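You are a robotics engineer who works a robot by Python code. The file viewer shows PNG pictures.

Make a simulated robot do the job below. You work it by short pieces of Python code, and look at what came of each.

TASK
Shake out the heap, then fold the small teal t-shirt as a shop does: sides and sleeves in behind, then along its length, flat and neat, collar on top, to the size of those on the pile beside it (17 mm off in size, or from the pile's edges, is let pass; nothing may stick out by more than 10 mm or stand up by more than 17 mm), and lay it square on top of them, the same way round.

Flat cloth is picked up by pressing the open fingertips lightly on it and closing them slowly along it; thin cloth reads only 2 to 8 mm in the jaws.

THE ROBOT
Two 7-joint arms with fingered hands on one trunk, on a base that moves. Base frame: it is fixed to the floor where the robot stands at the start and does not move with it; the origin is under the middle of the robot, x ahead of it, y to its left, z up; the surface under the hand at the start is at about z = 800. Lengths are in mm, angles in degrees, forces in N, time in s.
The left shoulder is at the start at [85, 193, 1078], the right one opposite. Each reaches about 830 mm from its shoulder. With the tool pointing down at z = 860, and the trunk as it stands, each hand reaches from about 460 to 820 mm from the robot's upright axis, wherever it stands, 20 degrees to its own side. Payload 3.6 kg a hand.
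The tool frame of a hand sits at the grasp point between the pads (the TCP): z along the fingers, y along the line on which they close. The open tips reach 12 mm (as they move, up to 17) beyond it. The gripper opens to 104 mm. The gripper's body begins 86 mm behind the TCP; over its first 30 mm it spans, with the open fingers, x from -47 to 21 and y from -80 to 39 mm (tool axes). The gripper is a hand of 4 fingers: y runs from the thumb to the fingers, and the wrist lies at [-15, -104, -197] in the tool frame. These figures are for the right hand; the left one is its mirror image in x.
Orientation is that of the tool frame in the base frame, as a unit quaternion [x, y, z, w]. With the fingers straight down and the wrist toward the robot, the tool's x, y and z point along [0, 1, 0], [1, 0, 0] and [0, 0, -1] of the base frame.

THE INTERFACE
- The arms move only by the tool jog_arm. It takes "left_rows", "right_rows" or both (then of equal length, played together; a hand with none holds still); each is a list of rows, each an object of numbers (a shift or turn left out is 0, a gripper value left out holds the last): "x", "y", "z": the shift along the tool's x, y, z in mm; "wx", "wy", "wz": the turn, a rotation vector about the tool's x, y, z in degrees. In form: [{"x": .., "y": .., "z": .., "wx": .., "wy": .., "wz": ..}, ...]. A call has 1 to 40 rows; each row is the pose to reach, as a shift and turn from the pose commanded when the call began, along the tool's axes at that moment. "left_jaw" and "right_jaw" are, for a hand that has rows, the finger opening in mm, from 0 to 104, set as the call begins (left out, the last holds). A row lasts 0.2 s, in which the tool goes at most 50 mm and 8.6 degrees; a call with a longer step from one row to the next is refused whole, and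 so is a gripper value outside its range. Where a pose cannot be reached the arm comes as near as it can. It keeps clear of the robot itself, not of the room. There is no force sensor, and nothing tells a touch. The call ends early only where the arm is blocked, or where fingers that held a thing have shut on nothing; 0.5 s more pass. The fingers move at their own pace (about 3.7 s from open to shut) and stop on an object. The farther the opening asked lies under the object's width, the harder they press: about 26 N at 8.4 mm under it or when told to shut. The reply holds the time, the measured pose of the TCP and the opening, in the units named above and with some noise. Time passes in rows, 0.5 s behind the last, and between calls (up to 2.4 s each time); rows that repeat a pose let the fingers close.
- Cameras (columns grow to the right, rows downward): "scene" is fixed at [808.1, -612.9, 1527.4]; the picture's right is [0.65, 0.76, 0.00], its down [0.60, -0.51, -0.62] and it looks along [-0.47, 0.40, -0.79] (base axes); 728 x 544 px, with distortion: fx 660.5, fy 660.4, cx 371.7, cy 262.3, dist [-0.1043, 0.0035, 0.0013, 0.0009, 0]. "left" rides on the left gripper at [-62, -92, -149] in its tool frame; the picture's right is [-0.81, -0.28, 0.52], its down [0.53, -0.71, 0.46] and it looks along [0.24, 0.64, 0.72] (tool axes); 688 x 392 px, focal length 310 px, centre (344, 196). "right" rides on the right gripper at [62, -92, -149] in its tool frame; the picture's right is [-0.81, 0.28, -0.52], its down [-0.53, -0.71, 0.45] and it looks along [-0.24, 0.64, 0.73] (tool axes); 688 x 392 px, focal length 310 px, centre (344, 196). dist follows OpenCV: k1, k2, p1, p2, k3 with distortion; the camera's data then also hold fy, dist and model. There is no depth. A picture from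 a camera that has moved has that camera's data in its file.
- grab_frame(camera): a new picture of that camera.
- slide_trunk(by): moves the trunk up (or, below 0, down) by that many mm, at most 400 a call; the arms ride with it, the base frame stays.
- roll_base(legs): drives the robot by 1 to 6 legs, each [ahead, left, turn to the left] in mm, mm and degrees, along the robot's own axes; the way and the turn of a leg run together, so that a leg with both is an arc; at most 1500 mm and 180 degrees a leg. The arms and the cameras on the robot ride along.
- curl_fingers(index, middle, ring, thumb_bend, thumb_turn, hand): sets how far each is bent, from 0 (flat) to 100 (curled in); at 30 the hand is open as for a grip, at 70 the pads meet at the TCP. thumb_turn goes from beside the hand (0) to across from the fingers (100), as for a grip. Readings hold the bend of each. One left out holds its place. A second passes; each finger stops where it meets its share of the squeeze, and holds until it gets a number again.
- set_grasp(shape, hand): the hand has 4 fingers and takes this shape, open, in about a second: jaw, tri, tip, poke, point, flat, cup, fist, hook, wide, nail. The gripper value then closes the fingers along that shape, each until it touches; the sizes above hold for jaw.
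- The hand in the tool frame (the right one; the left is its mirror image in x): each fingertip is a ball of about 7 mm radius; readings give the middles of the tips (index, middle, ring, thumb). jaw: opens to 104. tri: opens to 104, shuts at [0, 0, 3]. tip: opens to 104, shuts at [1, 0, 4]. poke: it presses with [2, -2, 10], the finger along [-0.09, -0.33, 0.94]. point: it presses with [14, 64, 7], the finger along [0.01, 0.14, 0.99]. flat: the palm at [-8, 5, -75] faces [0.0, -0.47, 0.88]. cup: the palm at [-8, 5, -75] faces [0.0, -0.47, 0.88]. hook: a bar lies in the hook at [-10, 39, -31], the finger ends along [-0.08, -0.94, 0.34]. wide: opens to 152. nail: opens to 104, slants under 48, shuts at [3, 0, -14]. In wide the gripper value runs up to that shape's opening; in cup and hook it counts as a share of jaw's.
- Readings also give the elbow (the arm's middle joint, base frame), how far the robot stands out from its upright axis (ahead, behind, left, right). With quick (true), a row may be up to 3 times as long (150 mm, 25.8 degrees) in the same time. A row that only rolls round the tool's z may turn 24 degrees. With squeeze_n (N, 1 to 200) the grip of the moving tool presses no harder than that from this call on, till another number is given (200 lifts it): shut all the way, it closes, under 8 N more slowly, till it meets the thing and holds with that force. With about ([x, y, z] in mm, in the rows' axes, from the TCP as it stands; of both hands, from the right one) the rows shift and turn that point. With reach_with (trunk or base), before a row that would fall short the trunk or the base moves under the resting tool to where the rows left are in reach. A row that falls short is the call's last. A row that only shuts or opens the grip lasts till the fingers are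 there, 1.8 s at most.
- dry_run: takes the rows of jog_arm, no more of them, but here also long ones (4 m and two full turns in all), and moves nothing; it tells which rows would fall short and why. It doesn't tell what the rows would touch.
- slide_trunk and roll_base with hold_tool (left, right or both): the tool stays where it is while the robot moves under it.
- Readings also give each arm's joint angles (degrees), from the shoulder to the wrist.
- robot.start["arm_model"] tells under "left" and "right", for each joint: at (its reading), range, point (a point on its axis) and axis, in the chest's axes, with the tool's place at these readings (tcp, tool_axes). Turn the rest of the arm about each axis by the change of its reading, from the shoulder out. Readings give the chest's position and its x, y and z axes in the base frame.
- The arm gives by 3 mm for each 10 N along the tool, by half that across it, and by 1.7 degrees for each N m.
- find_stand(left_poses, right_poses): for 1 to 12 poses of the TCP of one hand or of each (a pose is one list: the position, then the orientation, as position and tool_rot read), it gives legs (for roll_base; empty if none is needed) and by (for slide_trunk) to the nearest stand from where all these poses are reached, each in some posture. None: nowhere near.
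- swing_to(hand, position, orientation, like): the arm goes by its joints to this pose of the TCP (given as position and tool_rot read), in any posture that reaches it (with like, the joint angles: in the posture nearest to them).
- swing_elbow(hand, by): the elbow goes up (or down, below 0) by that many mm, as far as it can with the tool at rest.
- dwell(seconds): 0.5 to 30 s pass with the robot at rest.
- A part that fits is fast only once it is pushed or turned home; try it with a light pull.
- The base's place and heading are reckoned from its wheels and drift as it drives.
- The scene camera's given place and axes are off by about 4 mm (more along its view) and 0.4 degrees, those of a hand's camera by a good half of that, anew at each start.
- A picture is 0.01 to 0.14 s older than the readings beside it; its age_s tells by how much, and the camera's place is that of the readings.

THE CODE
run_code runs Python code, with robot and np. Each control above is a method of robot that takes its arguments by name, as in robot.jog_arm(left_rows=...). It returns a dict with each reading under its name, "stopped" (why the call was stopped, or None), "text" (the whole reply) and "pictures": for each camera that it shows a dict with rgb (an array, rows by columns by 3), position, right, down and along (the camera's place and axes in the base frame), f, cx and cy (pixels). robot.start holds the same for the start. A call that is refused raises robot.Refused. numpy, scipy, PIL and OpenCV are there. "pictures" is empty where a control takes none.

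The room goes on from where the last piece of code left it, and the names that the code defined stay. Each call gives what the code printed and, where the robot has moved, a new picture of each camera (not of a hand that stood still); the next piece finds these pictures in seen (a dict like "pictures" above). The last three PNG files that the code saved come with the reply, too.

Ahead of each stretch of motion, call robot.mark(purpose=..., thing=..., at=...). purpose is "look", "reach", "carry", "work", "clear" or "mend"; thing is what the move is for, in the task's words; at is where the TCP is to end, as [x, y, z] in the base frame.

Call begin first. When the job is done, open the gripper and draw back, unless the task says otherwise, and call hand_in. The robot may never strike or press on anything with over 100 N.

Request:
begin()

```text
The code runs in /workdir/runs/start0.
time_s: 0.0
left_position: [478.0, -81.5, 1090.2]
left_tool_rot: [0.707, 0.707, 0.0, 0.0]
left_opening: 103.7
left_shape: jaw
left_bend: [30.0, 30.0, 30.0, 30.0, 97.0]
left_fingertips: [[-5.5, 57.8, 3.5], [11.3, 59.0, 4.4], [28.2, 60.3, -0.2], [-0.1, -59.0, 1.7]]
left_joint angles: [153.0, 9.9, -82.5, 97.4, 83.1, -97.1, 86.6]
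left_elbow: [356.0, 218.0, 1234.0]
right_position: [278.2, -409.1, 1037.3]
right_tool_rot: [0.706, 0.708, -0.001, 0.001]
right_opening: 103.7
right_shape: jaw
right_bend: [30.0, 30.0, 30.0, 30.0, 97.0]
right_fingertips: [[6.4, 57.6, 2.8], [-11.1, 59.2, 3.5], [-28.0, 59.1, 0.5], [0.7, -58.6, 1.9]]
right_joint angles: [-26.9, 63.0, 111.0, 133.2, 102.3, -97.8, 17.4]
right_elbow: [-22.0, -483.0, 1030.0]
trunk travel left (down, up): [-308.0, 228.0]
robot x, y, heading: [-2.0, 4.8, 0.1]
stands out: [550.0, 280.0, 270.0, 550.0]
chest position: [68.7, 0.0, 1089.6]
chest axes: [[0.8307, 0.0, -0.5567], [0.0, 1.0, 0.0], [0.5567, 0.0, 0.8307]]
at 0 s; pictures: scene, right, left
```

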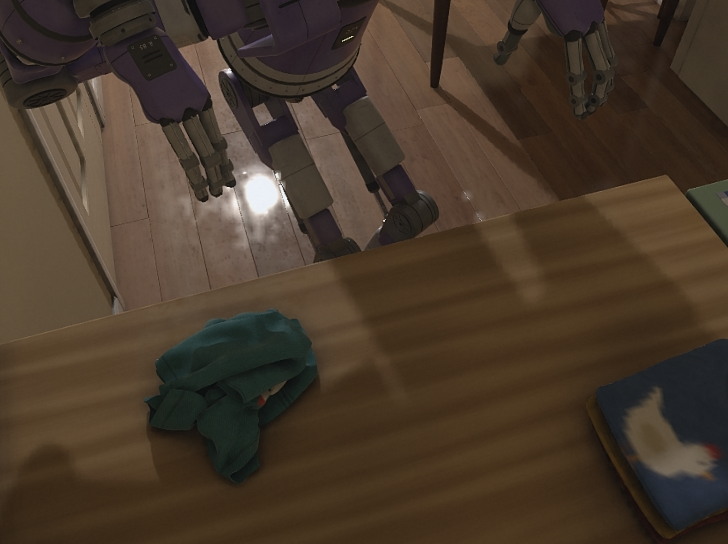

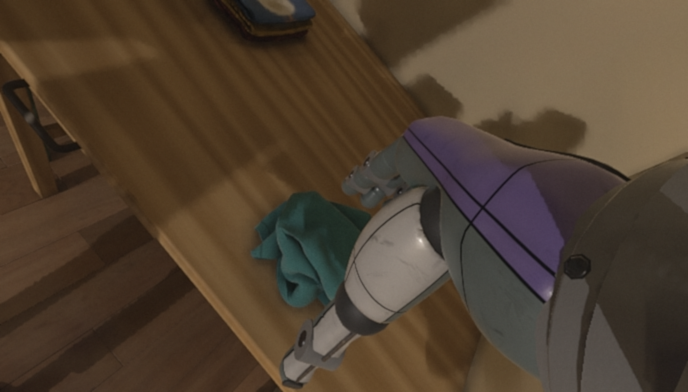

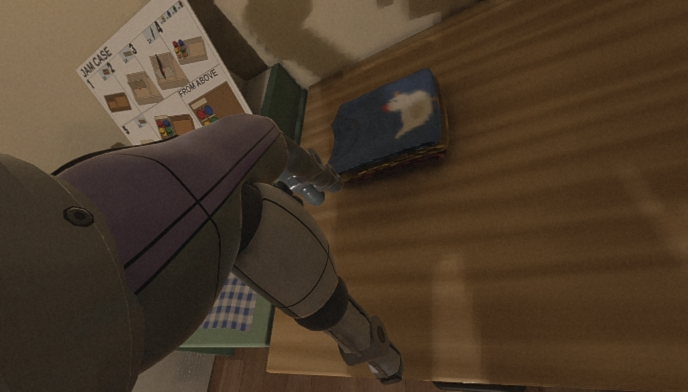

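```python
import time, json, cv2
from PIL import Image
s=robot.start
for k,v in s.items():
    if k not in('pictures','text'): print(k, v)
for c,p in s['pictures'].items():
    print(c,{k:(v if k!='rgb' else v.shape) for k,v in p.items()})
print([m for m in dir(robot) if not m.startswith('_')])
def up(img,name,box=None,k=2,gain=1.5):
    a=img
    if box is not None: a=a[box[1]:box[3],box[0]:box[2]]
    a=np.clip(255*(a/255.*gain)**0.85,0,255).astype(np.uint8)
    a=cv2.resize(a,None,fx=k,fy=k,interpolation=cv2.INTER_CUBIC)
    Image.fromarray(a).save(name)
up(s['pictures']['scene']['rgb'],'a.png')
up(s['pictures']['left']['rgb'],'b.png')
up(s['pictures']['right']['rgb'],'c.png')
```

```text
stopped None
time_s 0.0
left_position [478.0, -81.5, 1090.2]
left_tool_rot [0.707, 0.707, 0.0, 0.0]
left_opening 103.7
left_shape jaw
left_bend [30.0, 30.0, 30.0, 30.0, 97.0]
left_fingertips [[-5.5, 57.8, 3.5], [11.3, 59.0, 4.4], [28.2, 60.3, -0.2], [-0.1, -59.0, 1.7]]
left_joint angles [153.0, 9.9, -82.5, 97.4, 83.1, -97.1, 86.6]
left_elbow [356.0, 218.0, 1234.0]
right_position [278.2, -409.1, 1037.3]
right_tool_rot [0.706, 0.708, -0.001, 0.001]
right_opening 103.7
right_shape jaw
right_bend [30.0, 30.0, 30.0, 30.0, 97.0]
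right_fingertips [[6.4, 57.6, 2.8], [-11.1, 59.2, 3.5], [-28.0, 59.1, 0.5], [0.7, -58.6, 1.9]]
right_joint angles [-26.9, 63.0, 111.0, 133.2, 102.3, -97.8, 17.4]
right_elbow [-22.0, -483.0, 1030.0]
trunk travel left (down, up) [-308.0, 228.0]
robot x, y, heading [-2.0, 4.8, 0.1]
stands out [550.0, 280.0, 270.0, 550.0]
chest position [68.7, 0.0, 1089.6]
chest axes [[0.8307, 0.0, -0.5567], [0.0, 1.0, 0.0], [0.5567, 0.0, 0.8307]]
arm_model {'left': {'at': [153.03, 9.86, -82.46, 97.37, 83.12, -97.06, 86.58], 'range': [[-66.0, 170.0], [-23.0, 147.0], [-147.0, 147.0], [2.0, 144.0], [-164.0, 164.0], [-115.0, 115.0], [-172.0, 172.0]], 'point': [[20.0, 124.6, 0.0], [20.0, 192.6, 0.0], [61.8, 208.6, 82.2], [158.2, 217.6, 280.1], [162.1, 127.6, 315.2], [143.1, -66.4, 334.1], [195.1, -66.4, 316.0]], 'axis': [[0.0, -1.0, 0.0], [-0.8913, 0.0, 0.4535], [-0.4468, -0.1713, -0.8781], [0.8938, -0.1292, -0.4295], [0.0968, 0.9906, -0.0965], [-0.3277, -0.0598, -0.9429], [-0.9446, 0.0003, 0.3283]], 'slides': [False, False, False, False, False, False, False], 'tcp': [339.7, -81.5, 228.4], 'tool_axes': [[0.0003, 1.0, -0.0002], [0.8306, -0.0001, 0.5568], [0.5568, -0.0003, -0.8306]]}, 'right': {'at': [-26.89, 62.98, 111.0, 133.19, 102.27, -97.85, 17.37], 'range': [[-66.0, 170.0], [-23.0, 147.0], [-147.0, 147.0], [2.0, 144.0], [-164.0, 164.0], [-115.0, 115.0], [-172.0, 172.0]], 'point': [[20.0, -124.6, 0.0], [20.0, -192.6, 0.0], [0.8, -276.0, -37.9], [-42.5, -482.9, -100.0], [-28.9, -482.6, -4.3], [6.7, -423.8, 179.0], [58.6, -423.8, 160.9]], 'axis': [[0.0, -1.0, 0.0], [-0.8919, 0.0, 0.4523], [-0.2055, -0.8909, -0.4051], [-0.977, 0.1628, 0.1376], [0.1819, 0.3005, 0.9363], [0.0992, -0.9529, 0.2866], [0.9443, -0.0007, -0.329]], 'slides': [False, False, False, False, False, False, False], 'tcp': [203.2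, -409.1, 73.1], 'tool_axes': [[-0.001, 1.0, -0.0048], [0.8311, 0.0035, 0.5561], [0.5561, -0.0035, -0.8311]]}}
scene {'position': array([ 808.1, -612.9, 1527.4]), 'right': array([0.6498, 0.7601, 0.    ]), 'down': array([ 0.5969, -0.5102, -0.6192]), 'along': array([-0.4707,  0.4023, -0.7852]), 'f': 660.5, 'cx': 371.7, 'cy': 262.3, 'fy': 660.4, 'dist': array([-0.1043,  0.0035,  0.0013,  0.0009,  0.    ]), 'model': 'radial', 'age_s': 0.089, 'rgb': (544, 728, 3)}
right {'position': array([ 186.7, -347.4, 1186.5]), 'right': array([ 0.2772, -0.808 ,  0.5198]), 'down': array([-0.7127, -0.5358, -0.4528]), 'along': array([ 0.6444, -0.245 , -0.7244]), 'f': 310.4, 'cx': 344.0, 'cy': 196.0, 'age_s': 0.033, 'rgb': (392, 688, 3)}
left {'position': array([ 385.1, -142.9, 1238.5]), 'right': array([-0.2763, -0.8102, -0.517 ]), 'down': array([-0.7125,  0.5337, -0.4555]), 'along': array([ 0.645 ,  0.2426, -0.7247]), 'f': 310.4, 'cx': 344.0, 'cy': 196.0, 'age_s': 0.034, 'rgb': (392, 688, 3)}
['Refused', 'start']
at 0 s; pictures: a.png, b.png, c.png
```

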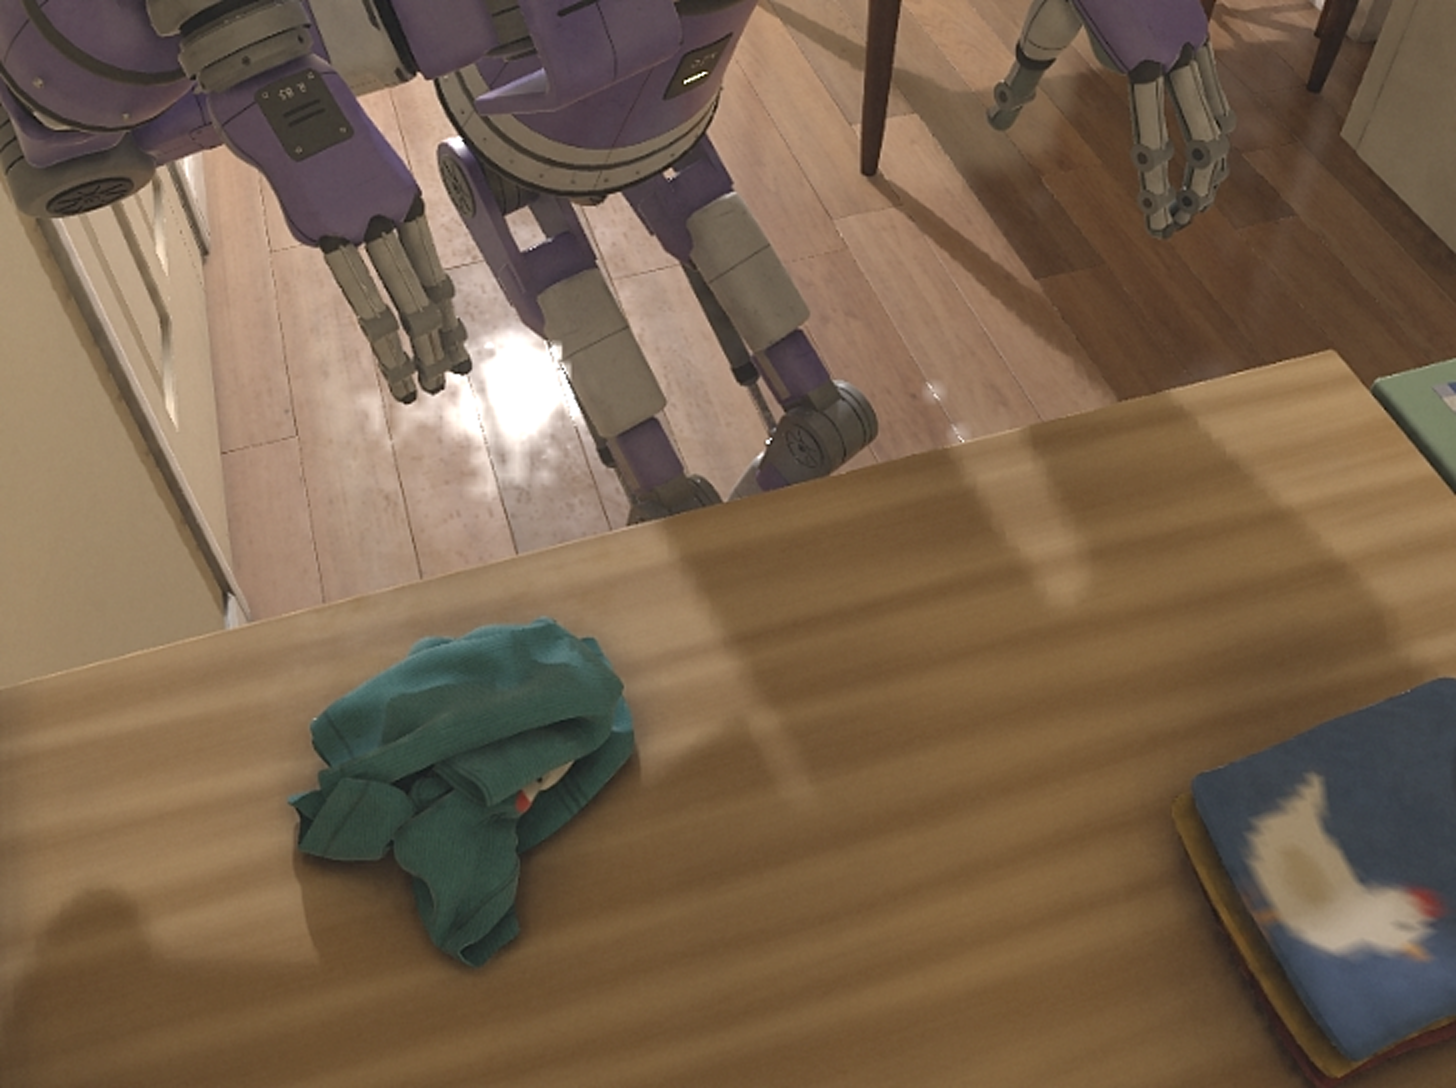

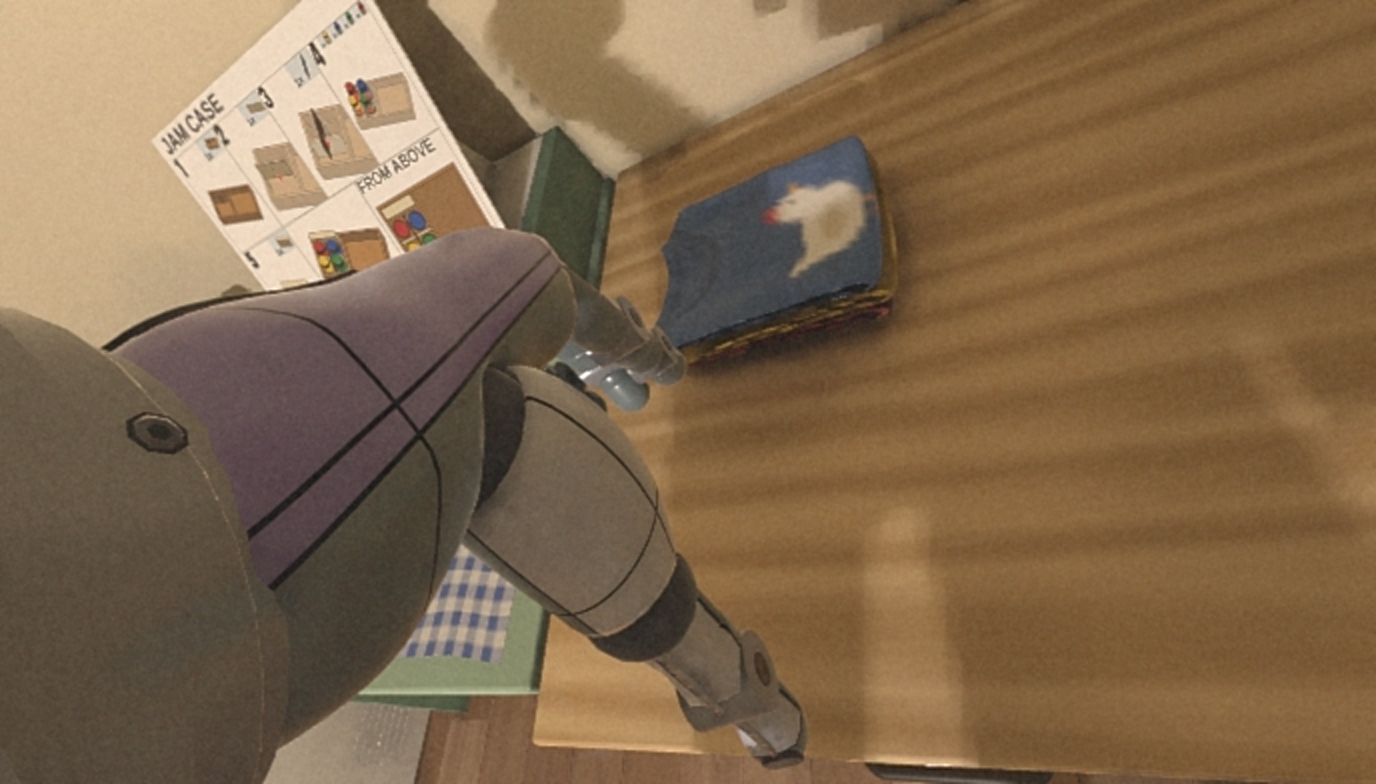

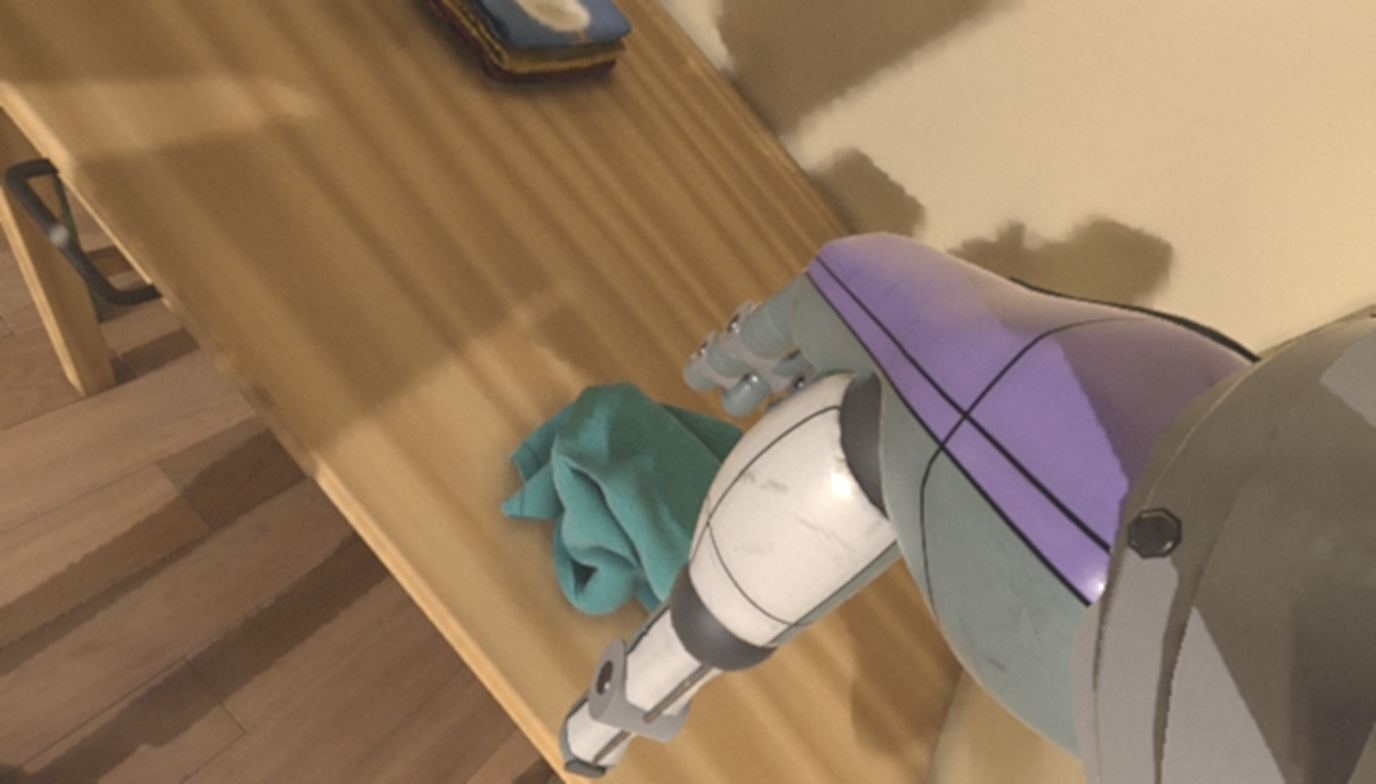

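```python
from scipy.spatial.transform import Rotation as Rot, Slerp
def proj(p,P):
    P=np.asarray(P,float); d=P-p['position']
    z=d@p['along']; x=(d@p['right'])/z; y=(d@p['down'])/z
    if 'dist' in p and p['dist'] is not None:
        k1,k2,p1,p2,k3=p['dist']; r2=x*x+y*y
        rad=1+k1*r2+k2*r2**2+k3*r2**3
        xd=x*rad+2*p1*x*y+p2*(r2+2*x*x); yd=y*rad+p1*(r2+2*y*y)+2*p2*x*y
        bad=(r2>1.5)
        x,y=np.where(bad,9,xd),np.where(bad,9,yd)
    u=p['f']*x+p['cx']; v=p.get('fy',p['f'])*y+p['cy']
    u=np.where(z>1,u,-1e4); v=np.where(z>1,v,-1e4)
    return np.stack([u,v],-1)
def ray(p,uv):
    x=(uv[0]-p['cx'])/p['f']; y=(uv[1]-p['cy'])/p.get('fy',p['f'])
    if 'dist' in p and p['dist'] is not None:
        K=np.array([[p['f'],0,p['cx']],[0,p['fy'],p['cy']],[0,0,1]])
        x,y=cv2.undistortPoints(np.array([[uv]],float),K,np.array(p['dist']))[0,0]
    d=p['along']+x*p['right']+y*p['down']
    return d/np.linalg.norm(d)
def bp(p,uv,z=800):
    d=ray(p,uv); return p['position']+d*(z-p['position'][2])/d[2]
def tri(*obs):
    A=np.zeros((3,3));b=np.zeros(3)
    for p,uv in obs:
        d=ray(p,uv);M=np.eye(3)-np.outer(d,d);A+=M;b+=M@p['position']
    X=np.linalg.solve(A,b)
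    err=[np.linalg.norm(np.cross(X-p['position'],ray(p,uv))) for p,uv in obs]
    return X.round(1),np.round(err,1)
def bright(a,gain=1.5): return np.clip(255*(a/255.*gain)**0.85,0,255).astype(np.uint8)
def ortho(p,z=800,xr=(100,1100),yr=(-900,500),s=1.0,grid=100,gain=1.5,name=None):
    # up = +x, left = +y
    xs=np.arange(xr[1],xr[0],-1/s); ys=np.arange(yr[1],yr[0],-1/s)
    X,Y=np.meshgrid(xs,ys,indexing='ij')
    uv=proj(p,np.stack([X,Y,np.full_like(X,z)],-1)).astype(np.float32)
    im=cv2.remap(bright(p['rgb'],gain),uv[...,0],uv[...,1],cv2.INTER_CUBIC)
    if grid:
        ov=im.copy()
        for x in range(int(np.ceil(xr[0]/grid)*grid),int(xr[1])+1,grid):
            r=int((xr[1]-x)*s); cv2.line(ov,(0,r),(im.shape[1],r),(255,255,255),1)
        for y in range(int(np.ceil(yr[0]/grid)*grid),int(yr[1])+1,grid):
            c=int((yr[1]-y)*s); cv2.line(ov,(c,0),(c,im.shape[0]),(255,255,255),1)
        im=cv2.addWeighted(ov,0.3,im,0.7,0)
        for x in range(int(np.ceil(xr[0]/grid)*grid),int(xr[1])+1,grid):
            cv2.putText(im,str(x),(2,int((xr[1]-x)*s)-2),0,0.45,(255,255,0),1)
        for y in range(int(np.ceil(yr[0]/grid)*grid),int(yr[1])+1,grid):
            cv2.putText(im,str(y),(int((yr[1]-y)*s)+2,12),0,0.45,(255,255,0),1)
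    if name: Image.fromarray(im).save(name)
    return im
P0=s['pictures']
ortho(P0['scene'],name='a.png');ortho(P0['left'],name='b.png');ortho(P0['right'],name='c.png')
print('table corner',tri((P0['scene'],(666.5,175)),(P0['left'],(267,372))))
print('pile corner near-right',tri((P0['scene'],(596,389)),(P0['left'],(440,142)),(P0['right'],(253,23))))
print('pile corner far-right',tri((P0['scene'],(675,531)),(P0['left'],(430,69)),(P0['right'],(315,15))))
```

```text
table corner (array([543.5, 238.8, 799.4]), array([1.3, 1.3]))
pile corner near-right (array([ 711. , -190.2,  849.3]), array([0.7, 3.5, 3.2]))
pile corner far-right (array([ 868.7, -255.6,  852. ]), array([2.6, 2.5, 2.6]))
at 0 s; pictures: a.png, b.png, c.png
```

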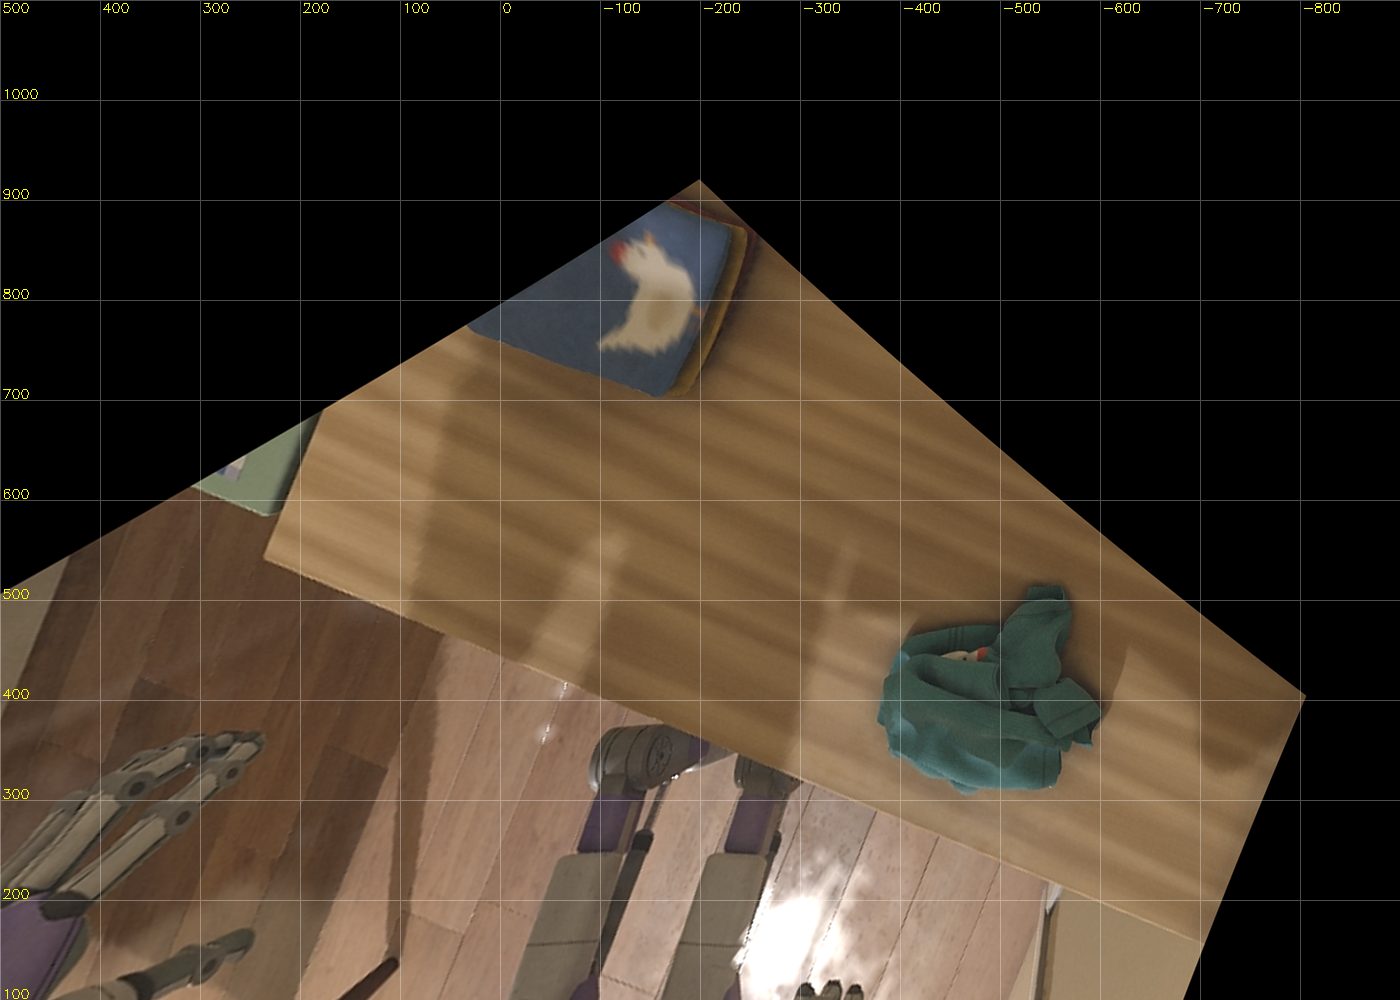

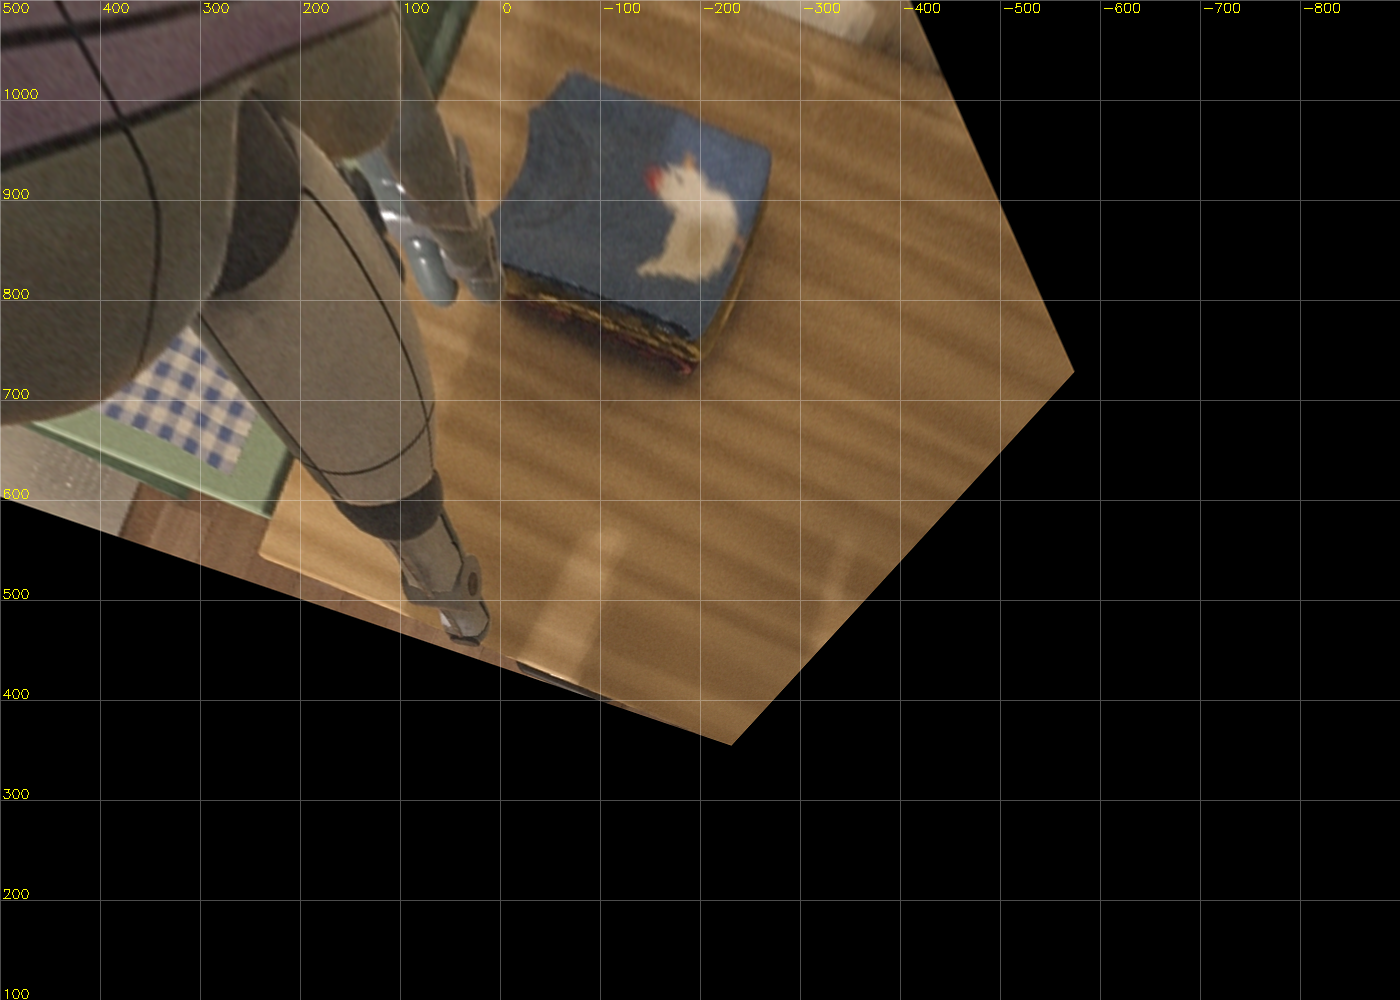

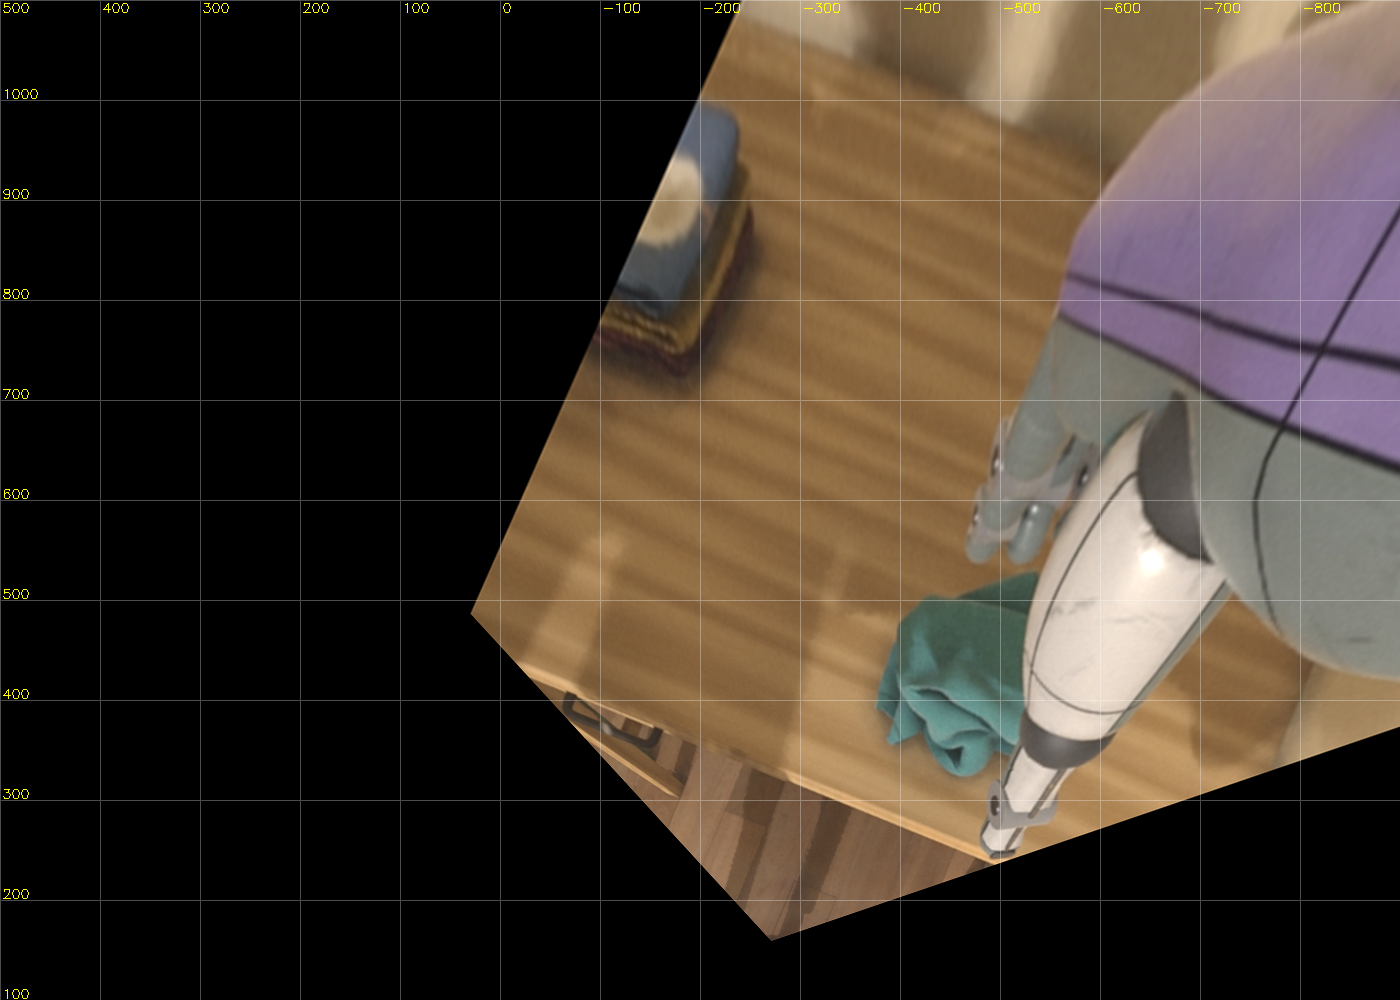

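```python
e1=bp(P0['scene'],(666.5,175));e2=bp(P0['scene'],(0,344))
TH=-np.arctan2(e1[0]-e2[0],e1[1]-e2[1]); print(np.degrees(TH))
RT=Rot.from_euler('z',TH); U=RT.apply([1,0,0]);V=RT.apply([0,1,0])
def T2B(p): return RT.apply(np.asarray(p,float))
def B2T(p): return RT.inv().apply(np.asarray(p,float))
def orthoT(p,z=800,ur=(300,1150),vr=(-750,500),s=1.1,grid=100,gain=1.5,name=None):
    us=np.arange(ur[1],ur[0],-1/s); vs=np.arange(vr[1],vr[0],-1/s)
    A,B=np.meshgrid(us,vs,indexing='ij')
    Pw=A[...,None]*U+B[...,None]*V+np.array([0,0,z])
    uv=proj(p,Pw).astype(np.float32)
    im=cv2.remap(bright(p['rgb'],gain),uv[...,0],uv[...,1],cv2.INTER_CUBIC)
    if grid:
        ov=im.copy()
        gx=range(int(np.ceil(ur[0]/grid)*grid),int(ur[1])+1,grid); gy=range(int(np.ceil(vr[0]/grid)*grid),int(vr[1])+1,grid)
        for x in gx:
            r=int(round((ur[1]-x)*s)); cv2.line(ov,(0,r),(im.shape[1],r),(255,255,255),1)
        for y in gy:
            c=int(round((vr[1]-y)*s)); cv2.line(ov,(c,0),(c,im.shape[0]),(255,255,255),1)
        im=cv2.addWeighted(ov,0.25,im,0.75,0)
        for x in gx: cv2.putText(im,str(x),(2,int((ur[1]-x)*s)-2),0,0.45,(255,255,0),1)
        for y in gy: cv2.putText(im,str(y),(int((vr[1]-y)*s)+2,12),0,0.45,(255,255,0),1)
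    if name: Image.fromarray(im).save(name)
    return im
print('edge',B2T(e1),B2T(e2))
print('wall floor',B2T(bp(P0['scene'],(125,310),0)),B2T(bp(P0['scene'],(103,125),0)))
print('right cam',[B2T(bp(P0['right'],q)).round() for q in [(465,390),(470,365),(480,338),(440,120),(330,0)]])
print('left cam',[B2T(bp(P0['left'],q)).round() for q in [(308,89),(485,0)]])
orthoT(P0['scene'],name='a.png')
a=orthoT(P0['left'],z=850,ur=(680,1000),vr=(0,350),s=2,grid=50);b=orthoT(P0['scene'],z=850,ur=(680,1000),vr=(0,350),s=2,grid=50)
Image.fromarray(np.hstack([a,b])).save('b.png')
up(P0['scene']['rgb'],'c.png',(130,295,340,495),5,2.2)
```

```text
-22.39165870744648
edge [412.68537265 425.51334018 800.        ] [ 412.68537265 -590.95635879  800.        ]
wall floor [-218.46336108 -601.07397509    0.        ] [-1071.38469178  -613.21992959     0.        ]
right cam [array([ 605., -591.,  800.]), array([ 646., -585.,  800.]), array([ 705., -587.,  800.]), array([1137., -243.,  800.]), array([1101.,  195.,  800.])]
left cam [array([1097.,  440.,  800.]), array([1110.,  -23.,  800.])]
at 0 s; pictures: a.png, b.png, c.png
```

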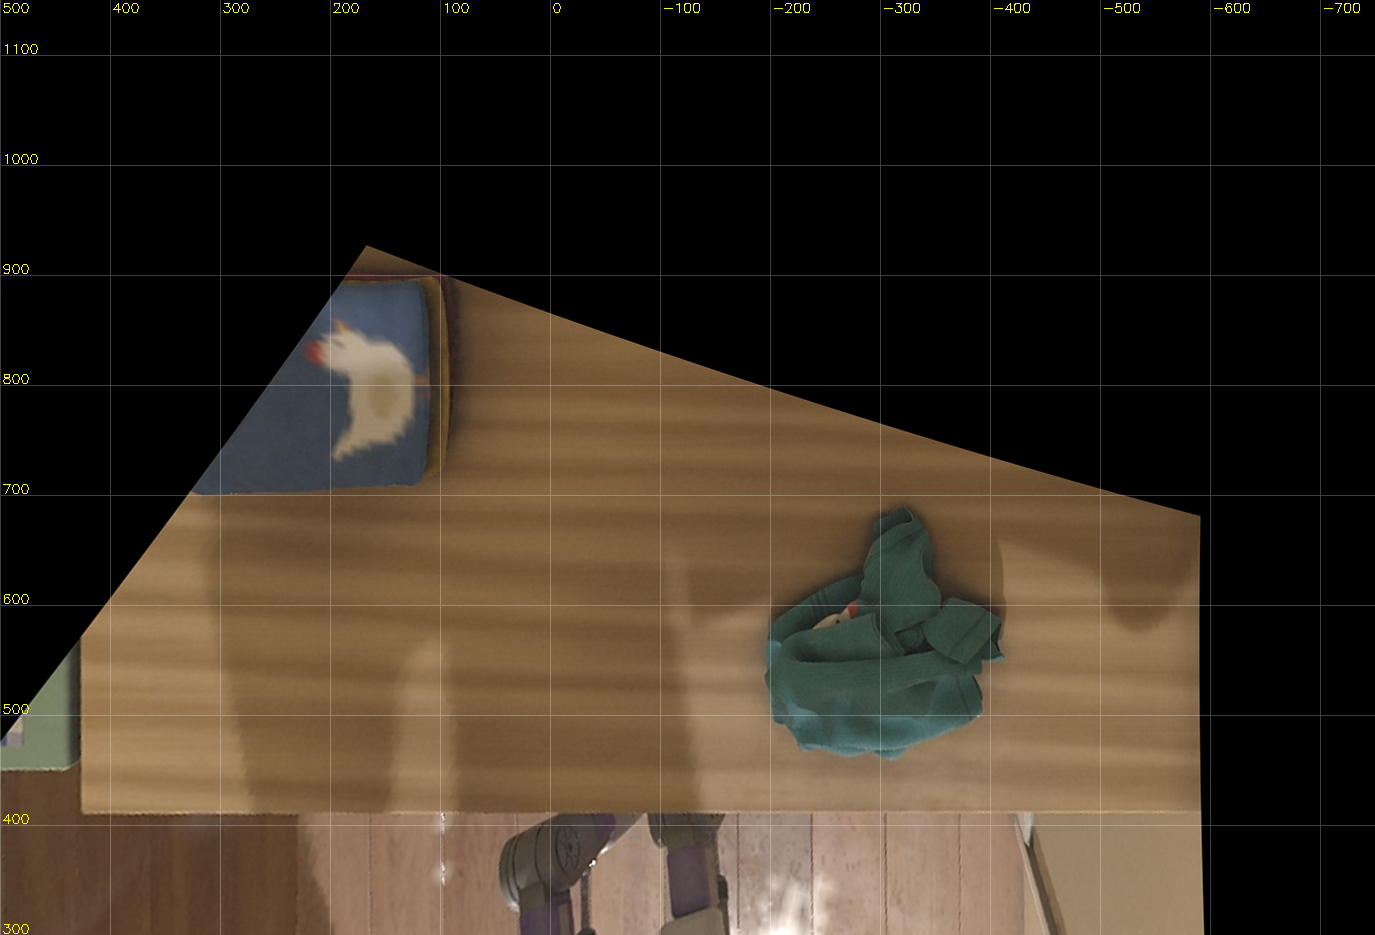

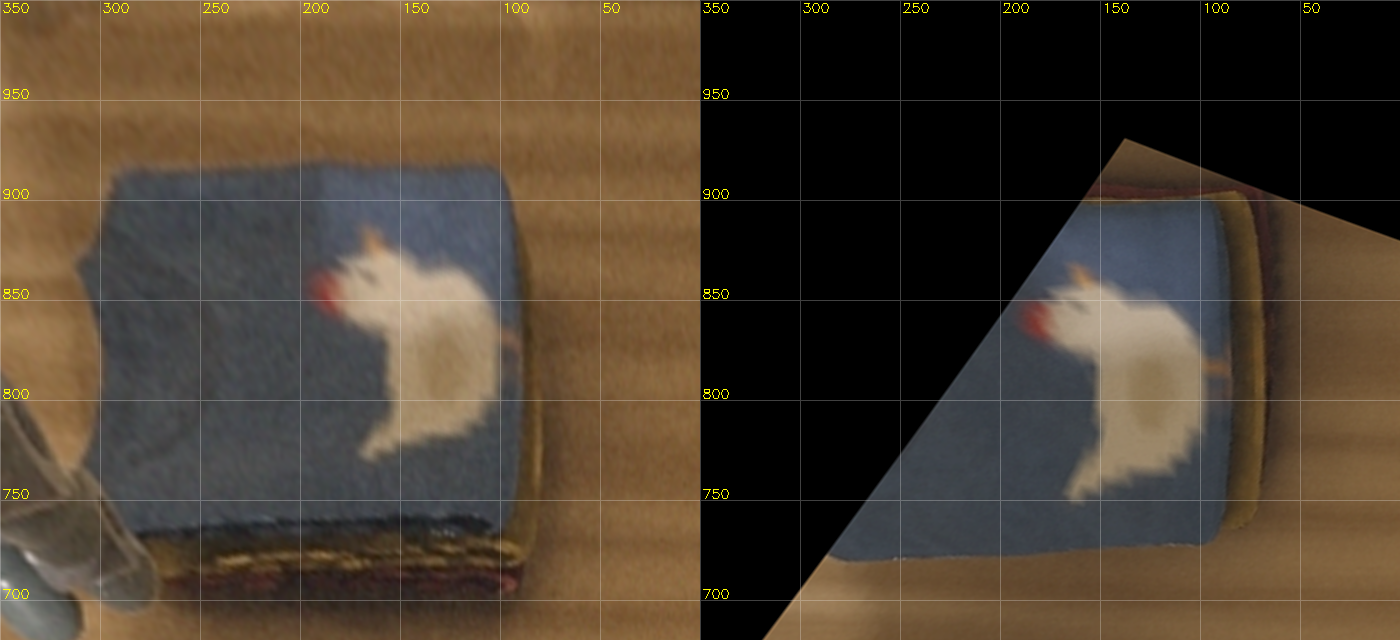

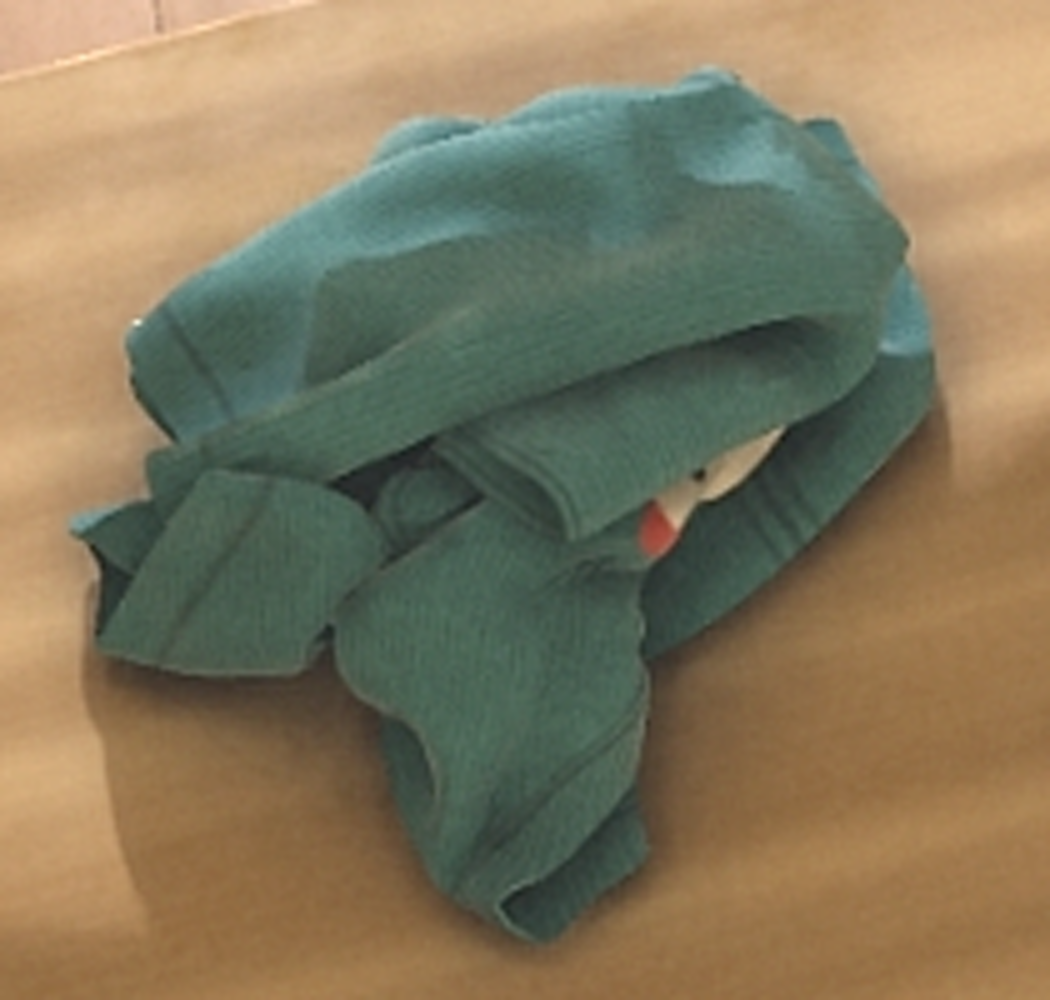

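```python
def grab(cam,n=1):
    acc=[]
    for i in range(n):
        r=robot.grab_frame(camera=cam); p=r['pictures'][cam]; acc.append(p['rgb'].astype(np.float32))
    p=dict(p); p['rgb']=np.mean(acc,0); return p
r=robot.grab_frame(camera='scene'); print({k:v for k,v in r.items() if k!='pictures'})
sc=grab('scene',8); rc=grab('right',8); lc=grab('left',8)
def enh(p,box,k,name=None,clip=3.0,ticks=True):
    a=p['rgb'][box[1]:box[3],box[0]:box[2]].astype(np.float32)
    a=cv2.resize(a,None,fx=k,fy=k,interpolation=cv2.INTER_CUBIC)
    a=np.clip(255*(np.clip(a,0,255)/255.*1.7)**0.85,0,255).astype(np.uint8)
    if clip:
        lab=cv2.cvtColor(a,cv2.COLOR_RGB2LAB); lab[...,0]=cv2.createCLAHE(clip,(4,4)).apply(lab[...,0]); a=cv2.cvtColor(lab,cv2.COLOR_LAB2RGB)
    if ticks:
        st=20 if k>=3 else 50
        for x in range(int(np.ceil(box[0]/st)*st),box[2],st):
            c=int((x-box[0]+.5)*k); cv2.line(a,(c,0),(c,8),(255,255,0),1); cv2.putText(a,str(x),(c-12,20),0,0.4,(255,255,0),1)
        for y in range(int(np.ceil(box[1]/st)*st),box[3],st):
            c=int((y-box[1]+.5)*k); cv2.line(a,(0,c),(8,c),(255,255,0),1); cv2.putText(a,str(y),(10,c+4),0,0.4,(255,255,0),1)
    if name: Image.fromarray(a).save(name)
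    return a
enh(sc,(130,295,340,495),5,'a.png'); enh(rc,(235,175,385,325),6,'b.png')
```

```text
{'stopped': None, 'text': 'taken', 'taken': ''}
at 0 s; pictures: a.png, b.png
```

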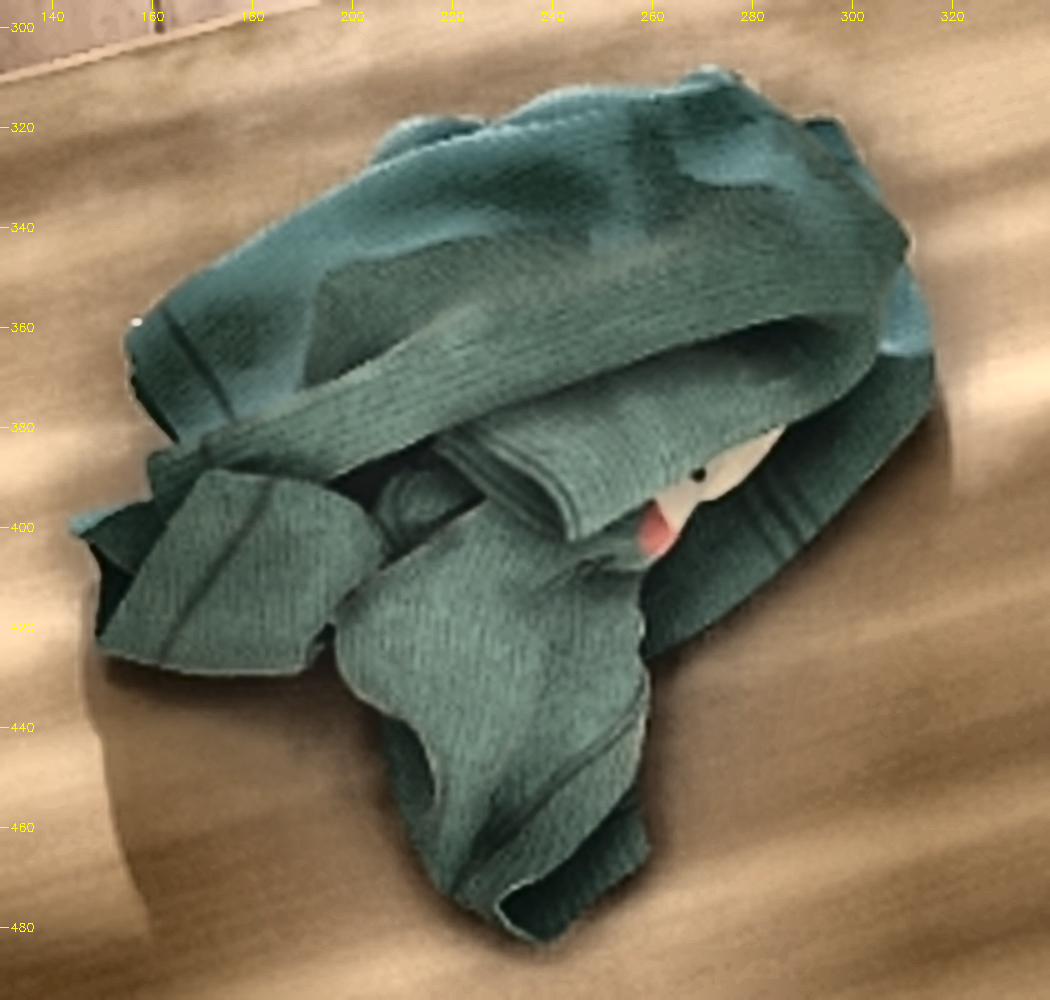

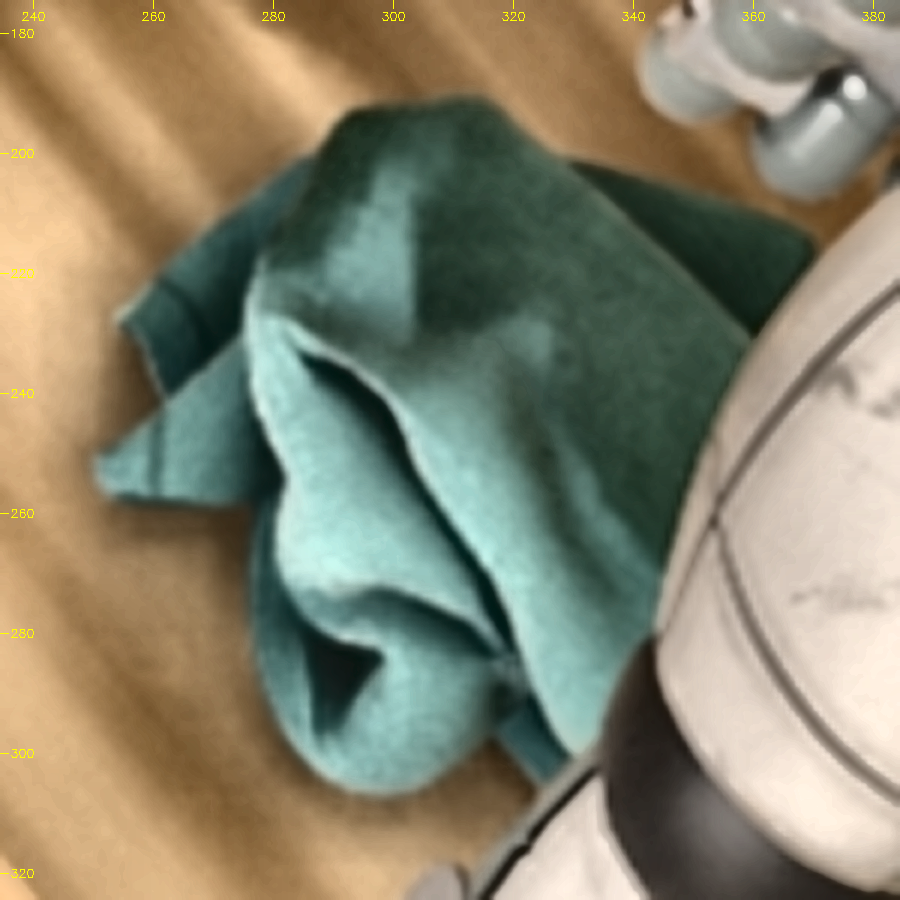

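```python
sc=grab('scene',30)
g=sc['rgb'][...,1]+0.7*sc['rgb'][...,2]+0.3*sc['rgb'][...,0]
lg=np.log(g+2); hp=lg-cv2.GaussianBlur(lg,(0,0),1.6)
a=np.clip(128+hp*2600,0,255).astype(np.uint8)[295:495,130:340]
Image.fromarray(cv2.resize(a,None,fx=6,fy=6,interpolation=cv2.INTER_LANCZOS4)).save('a.png')
```

```text
at 0 s; pictures: a.png
```

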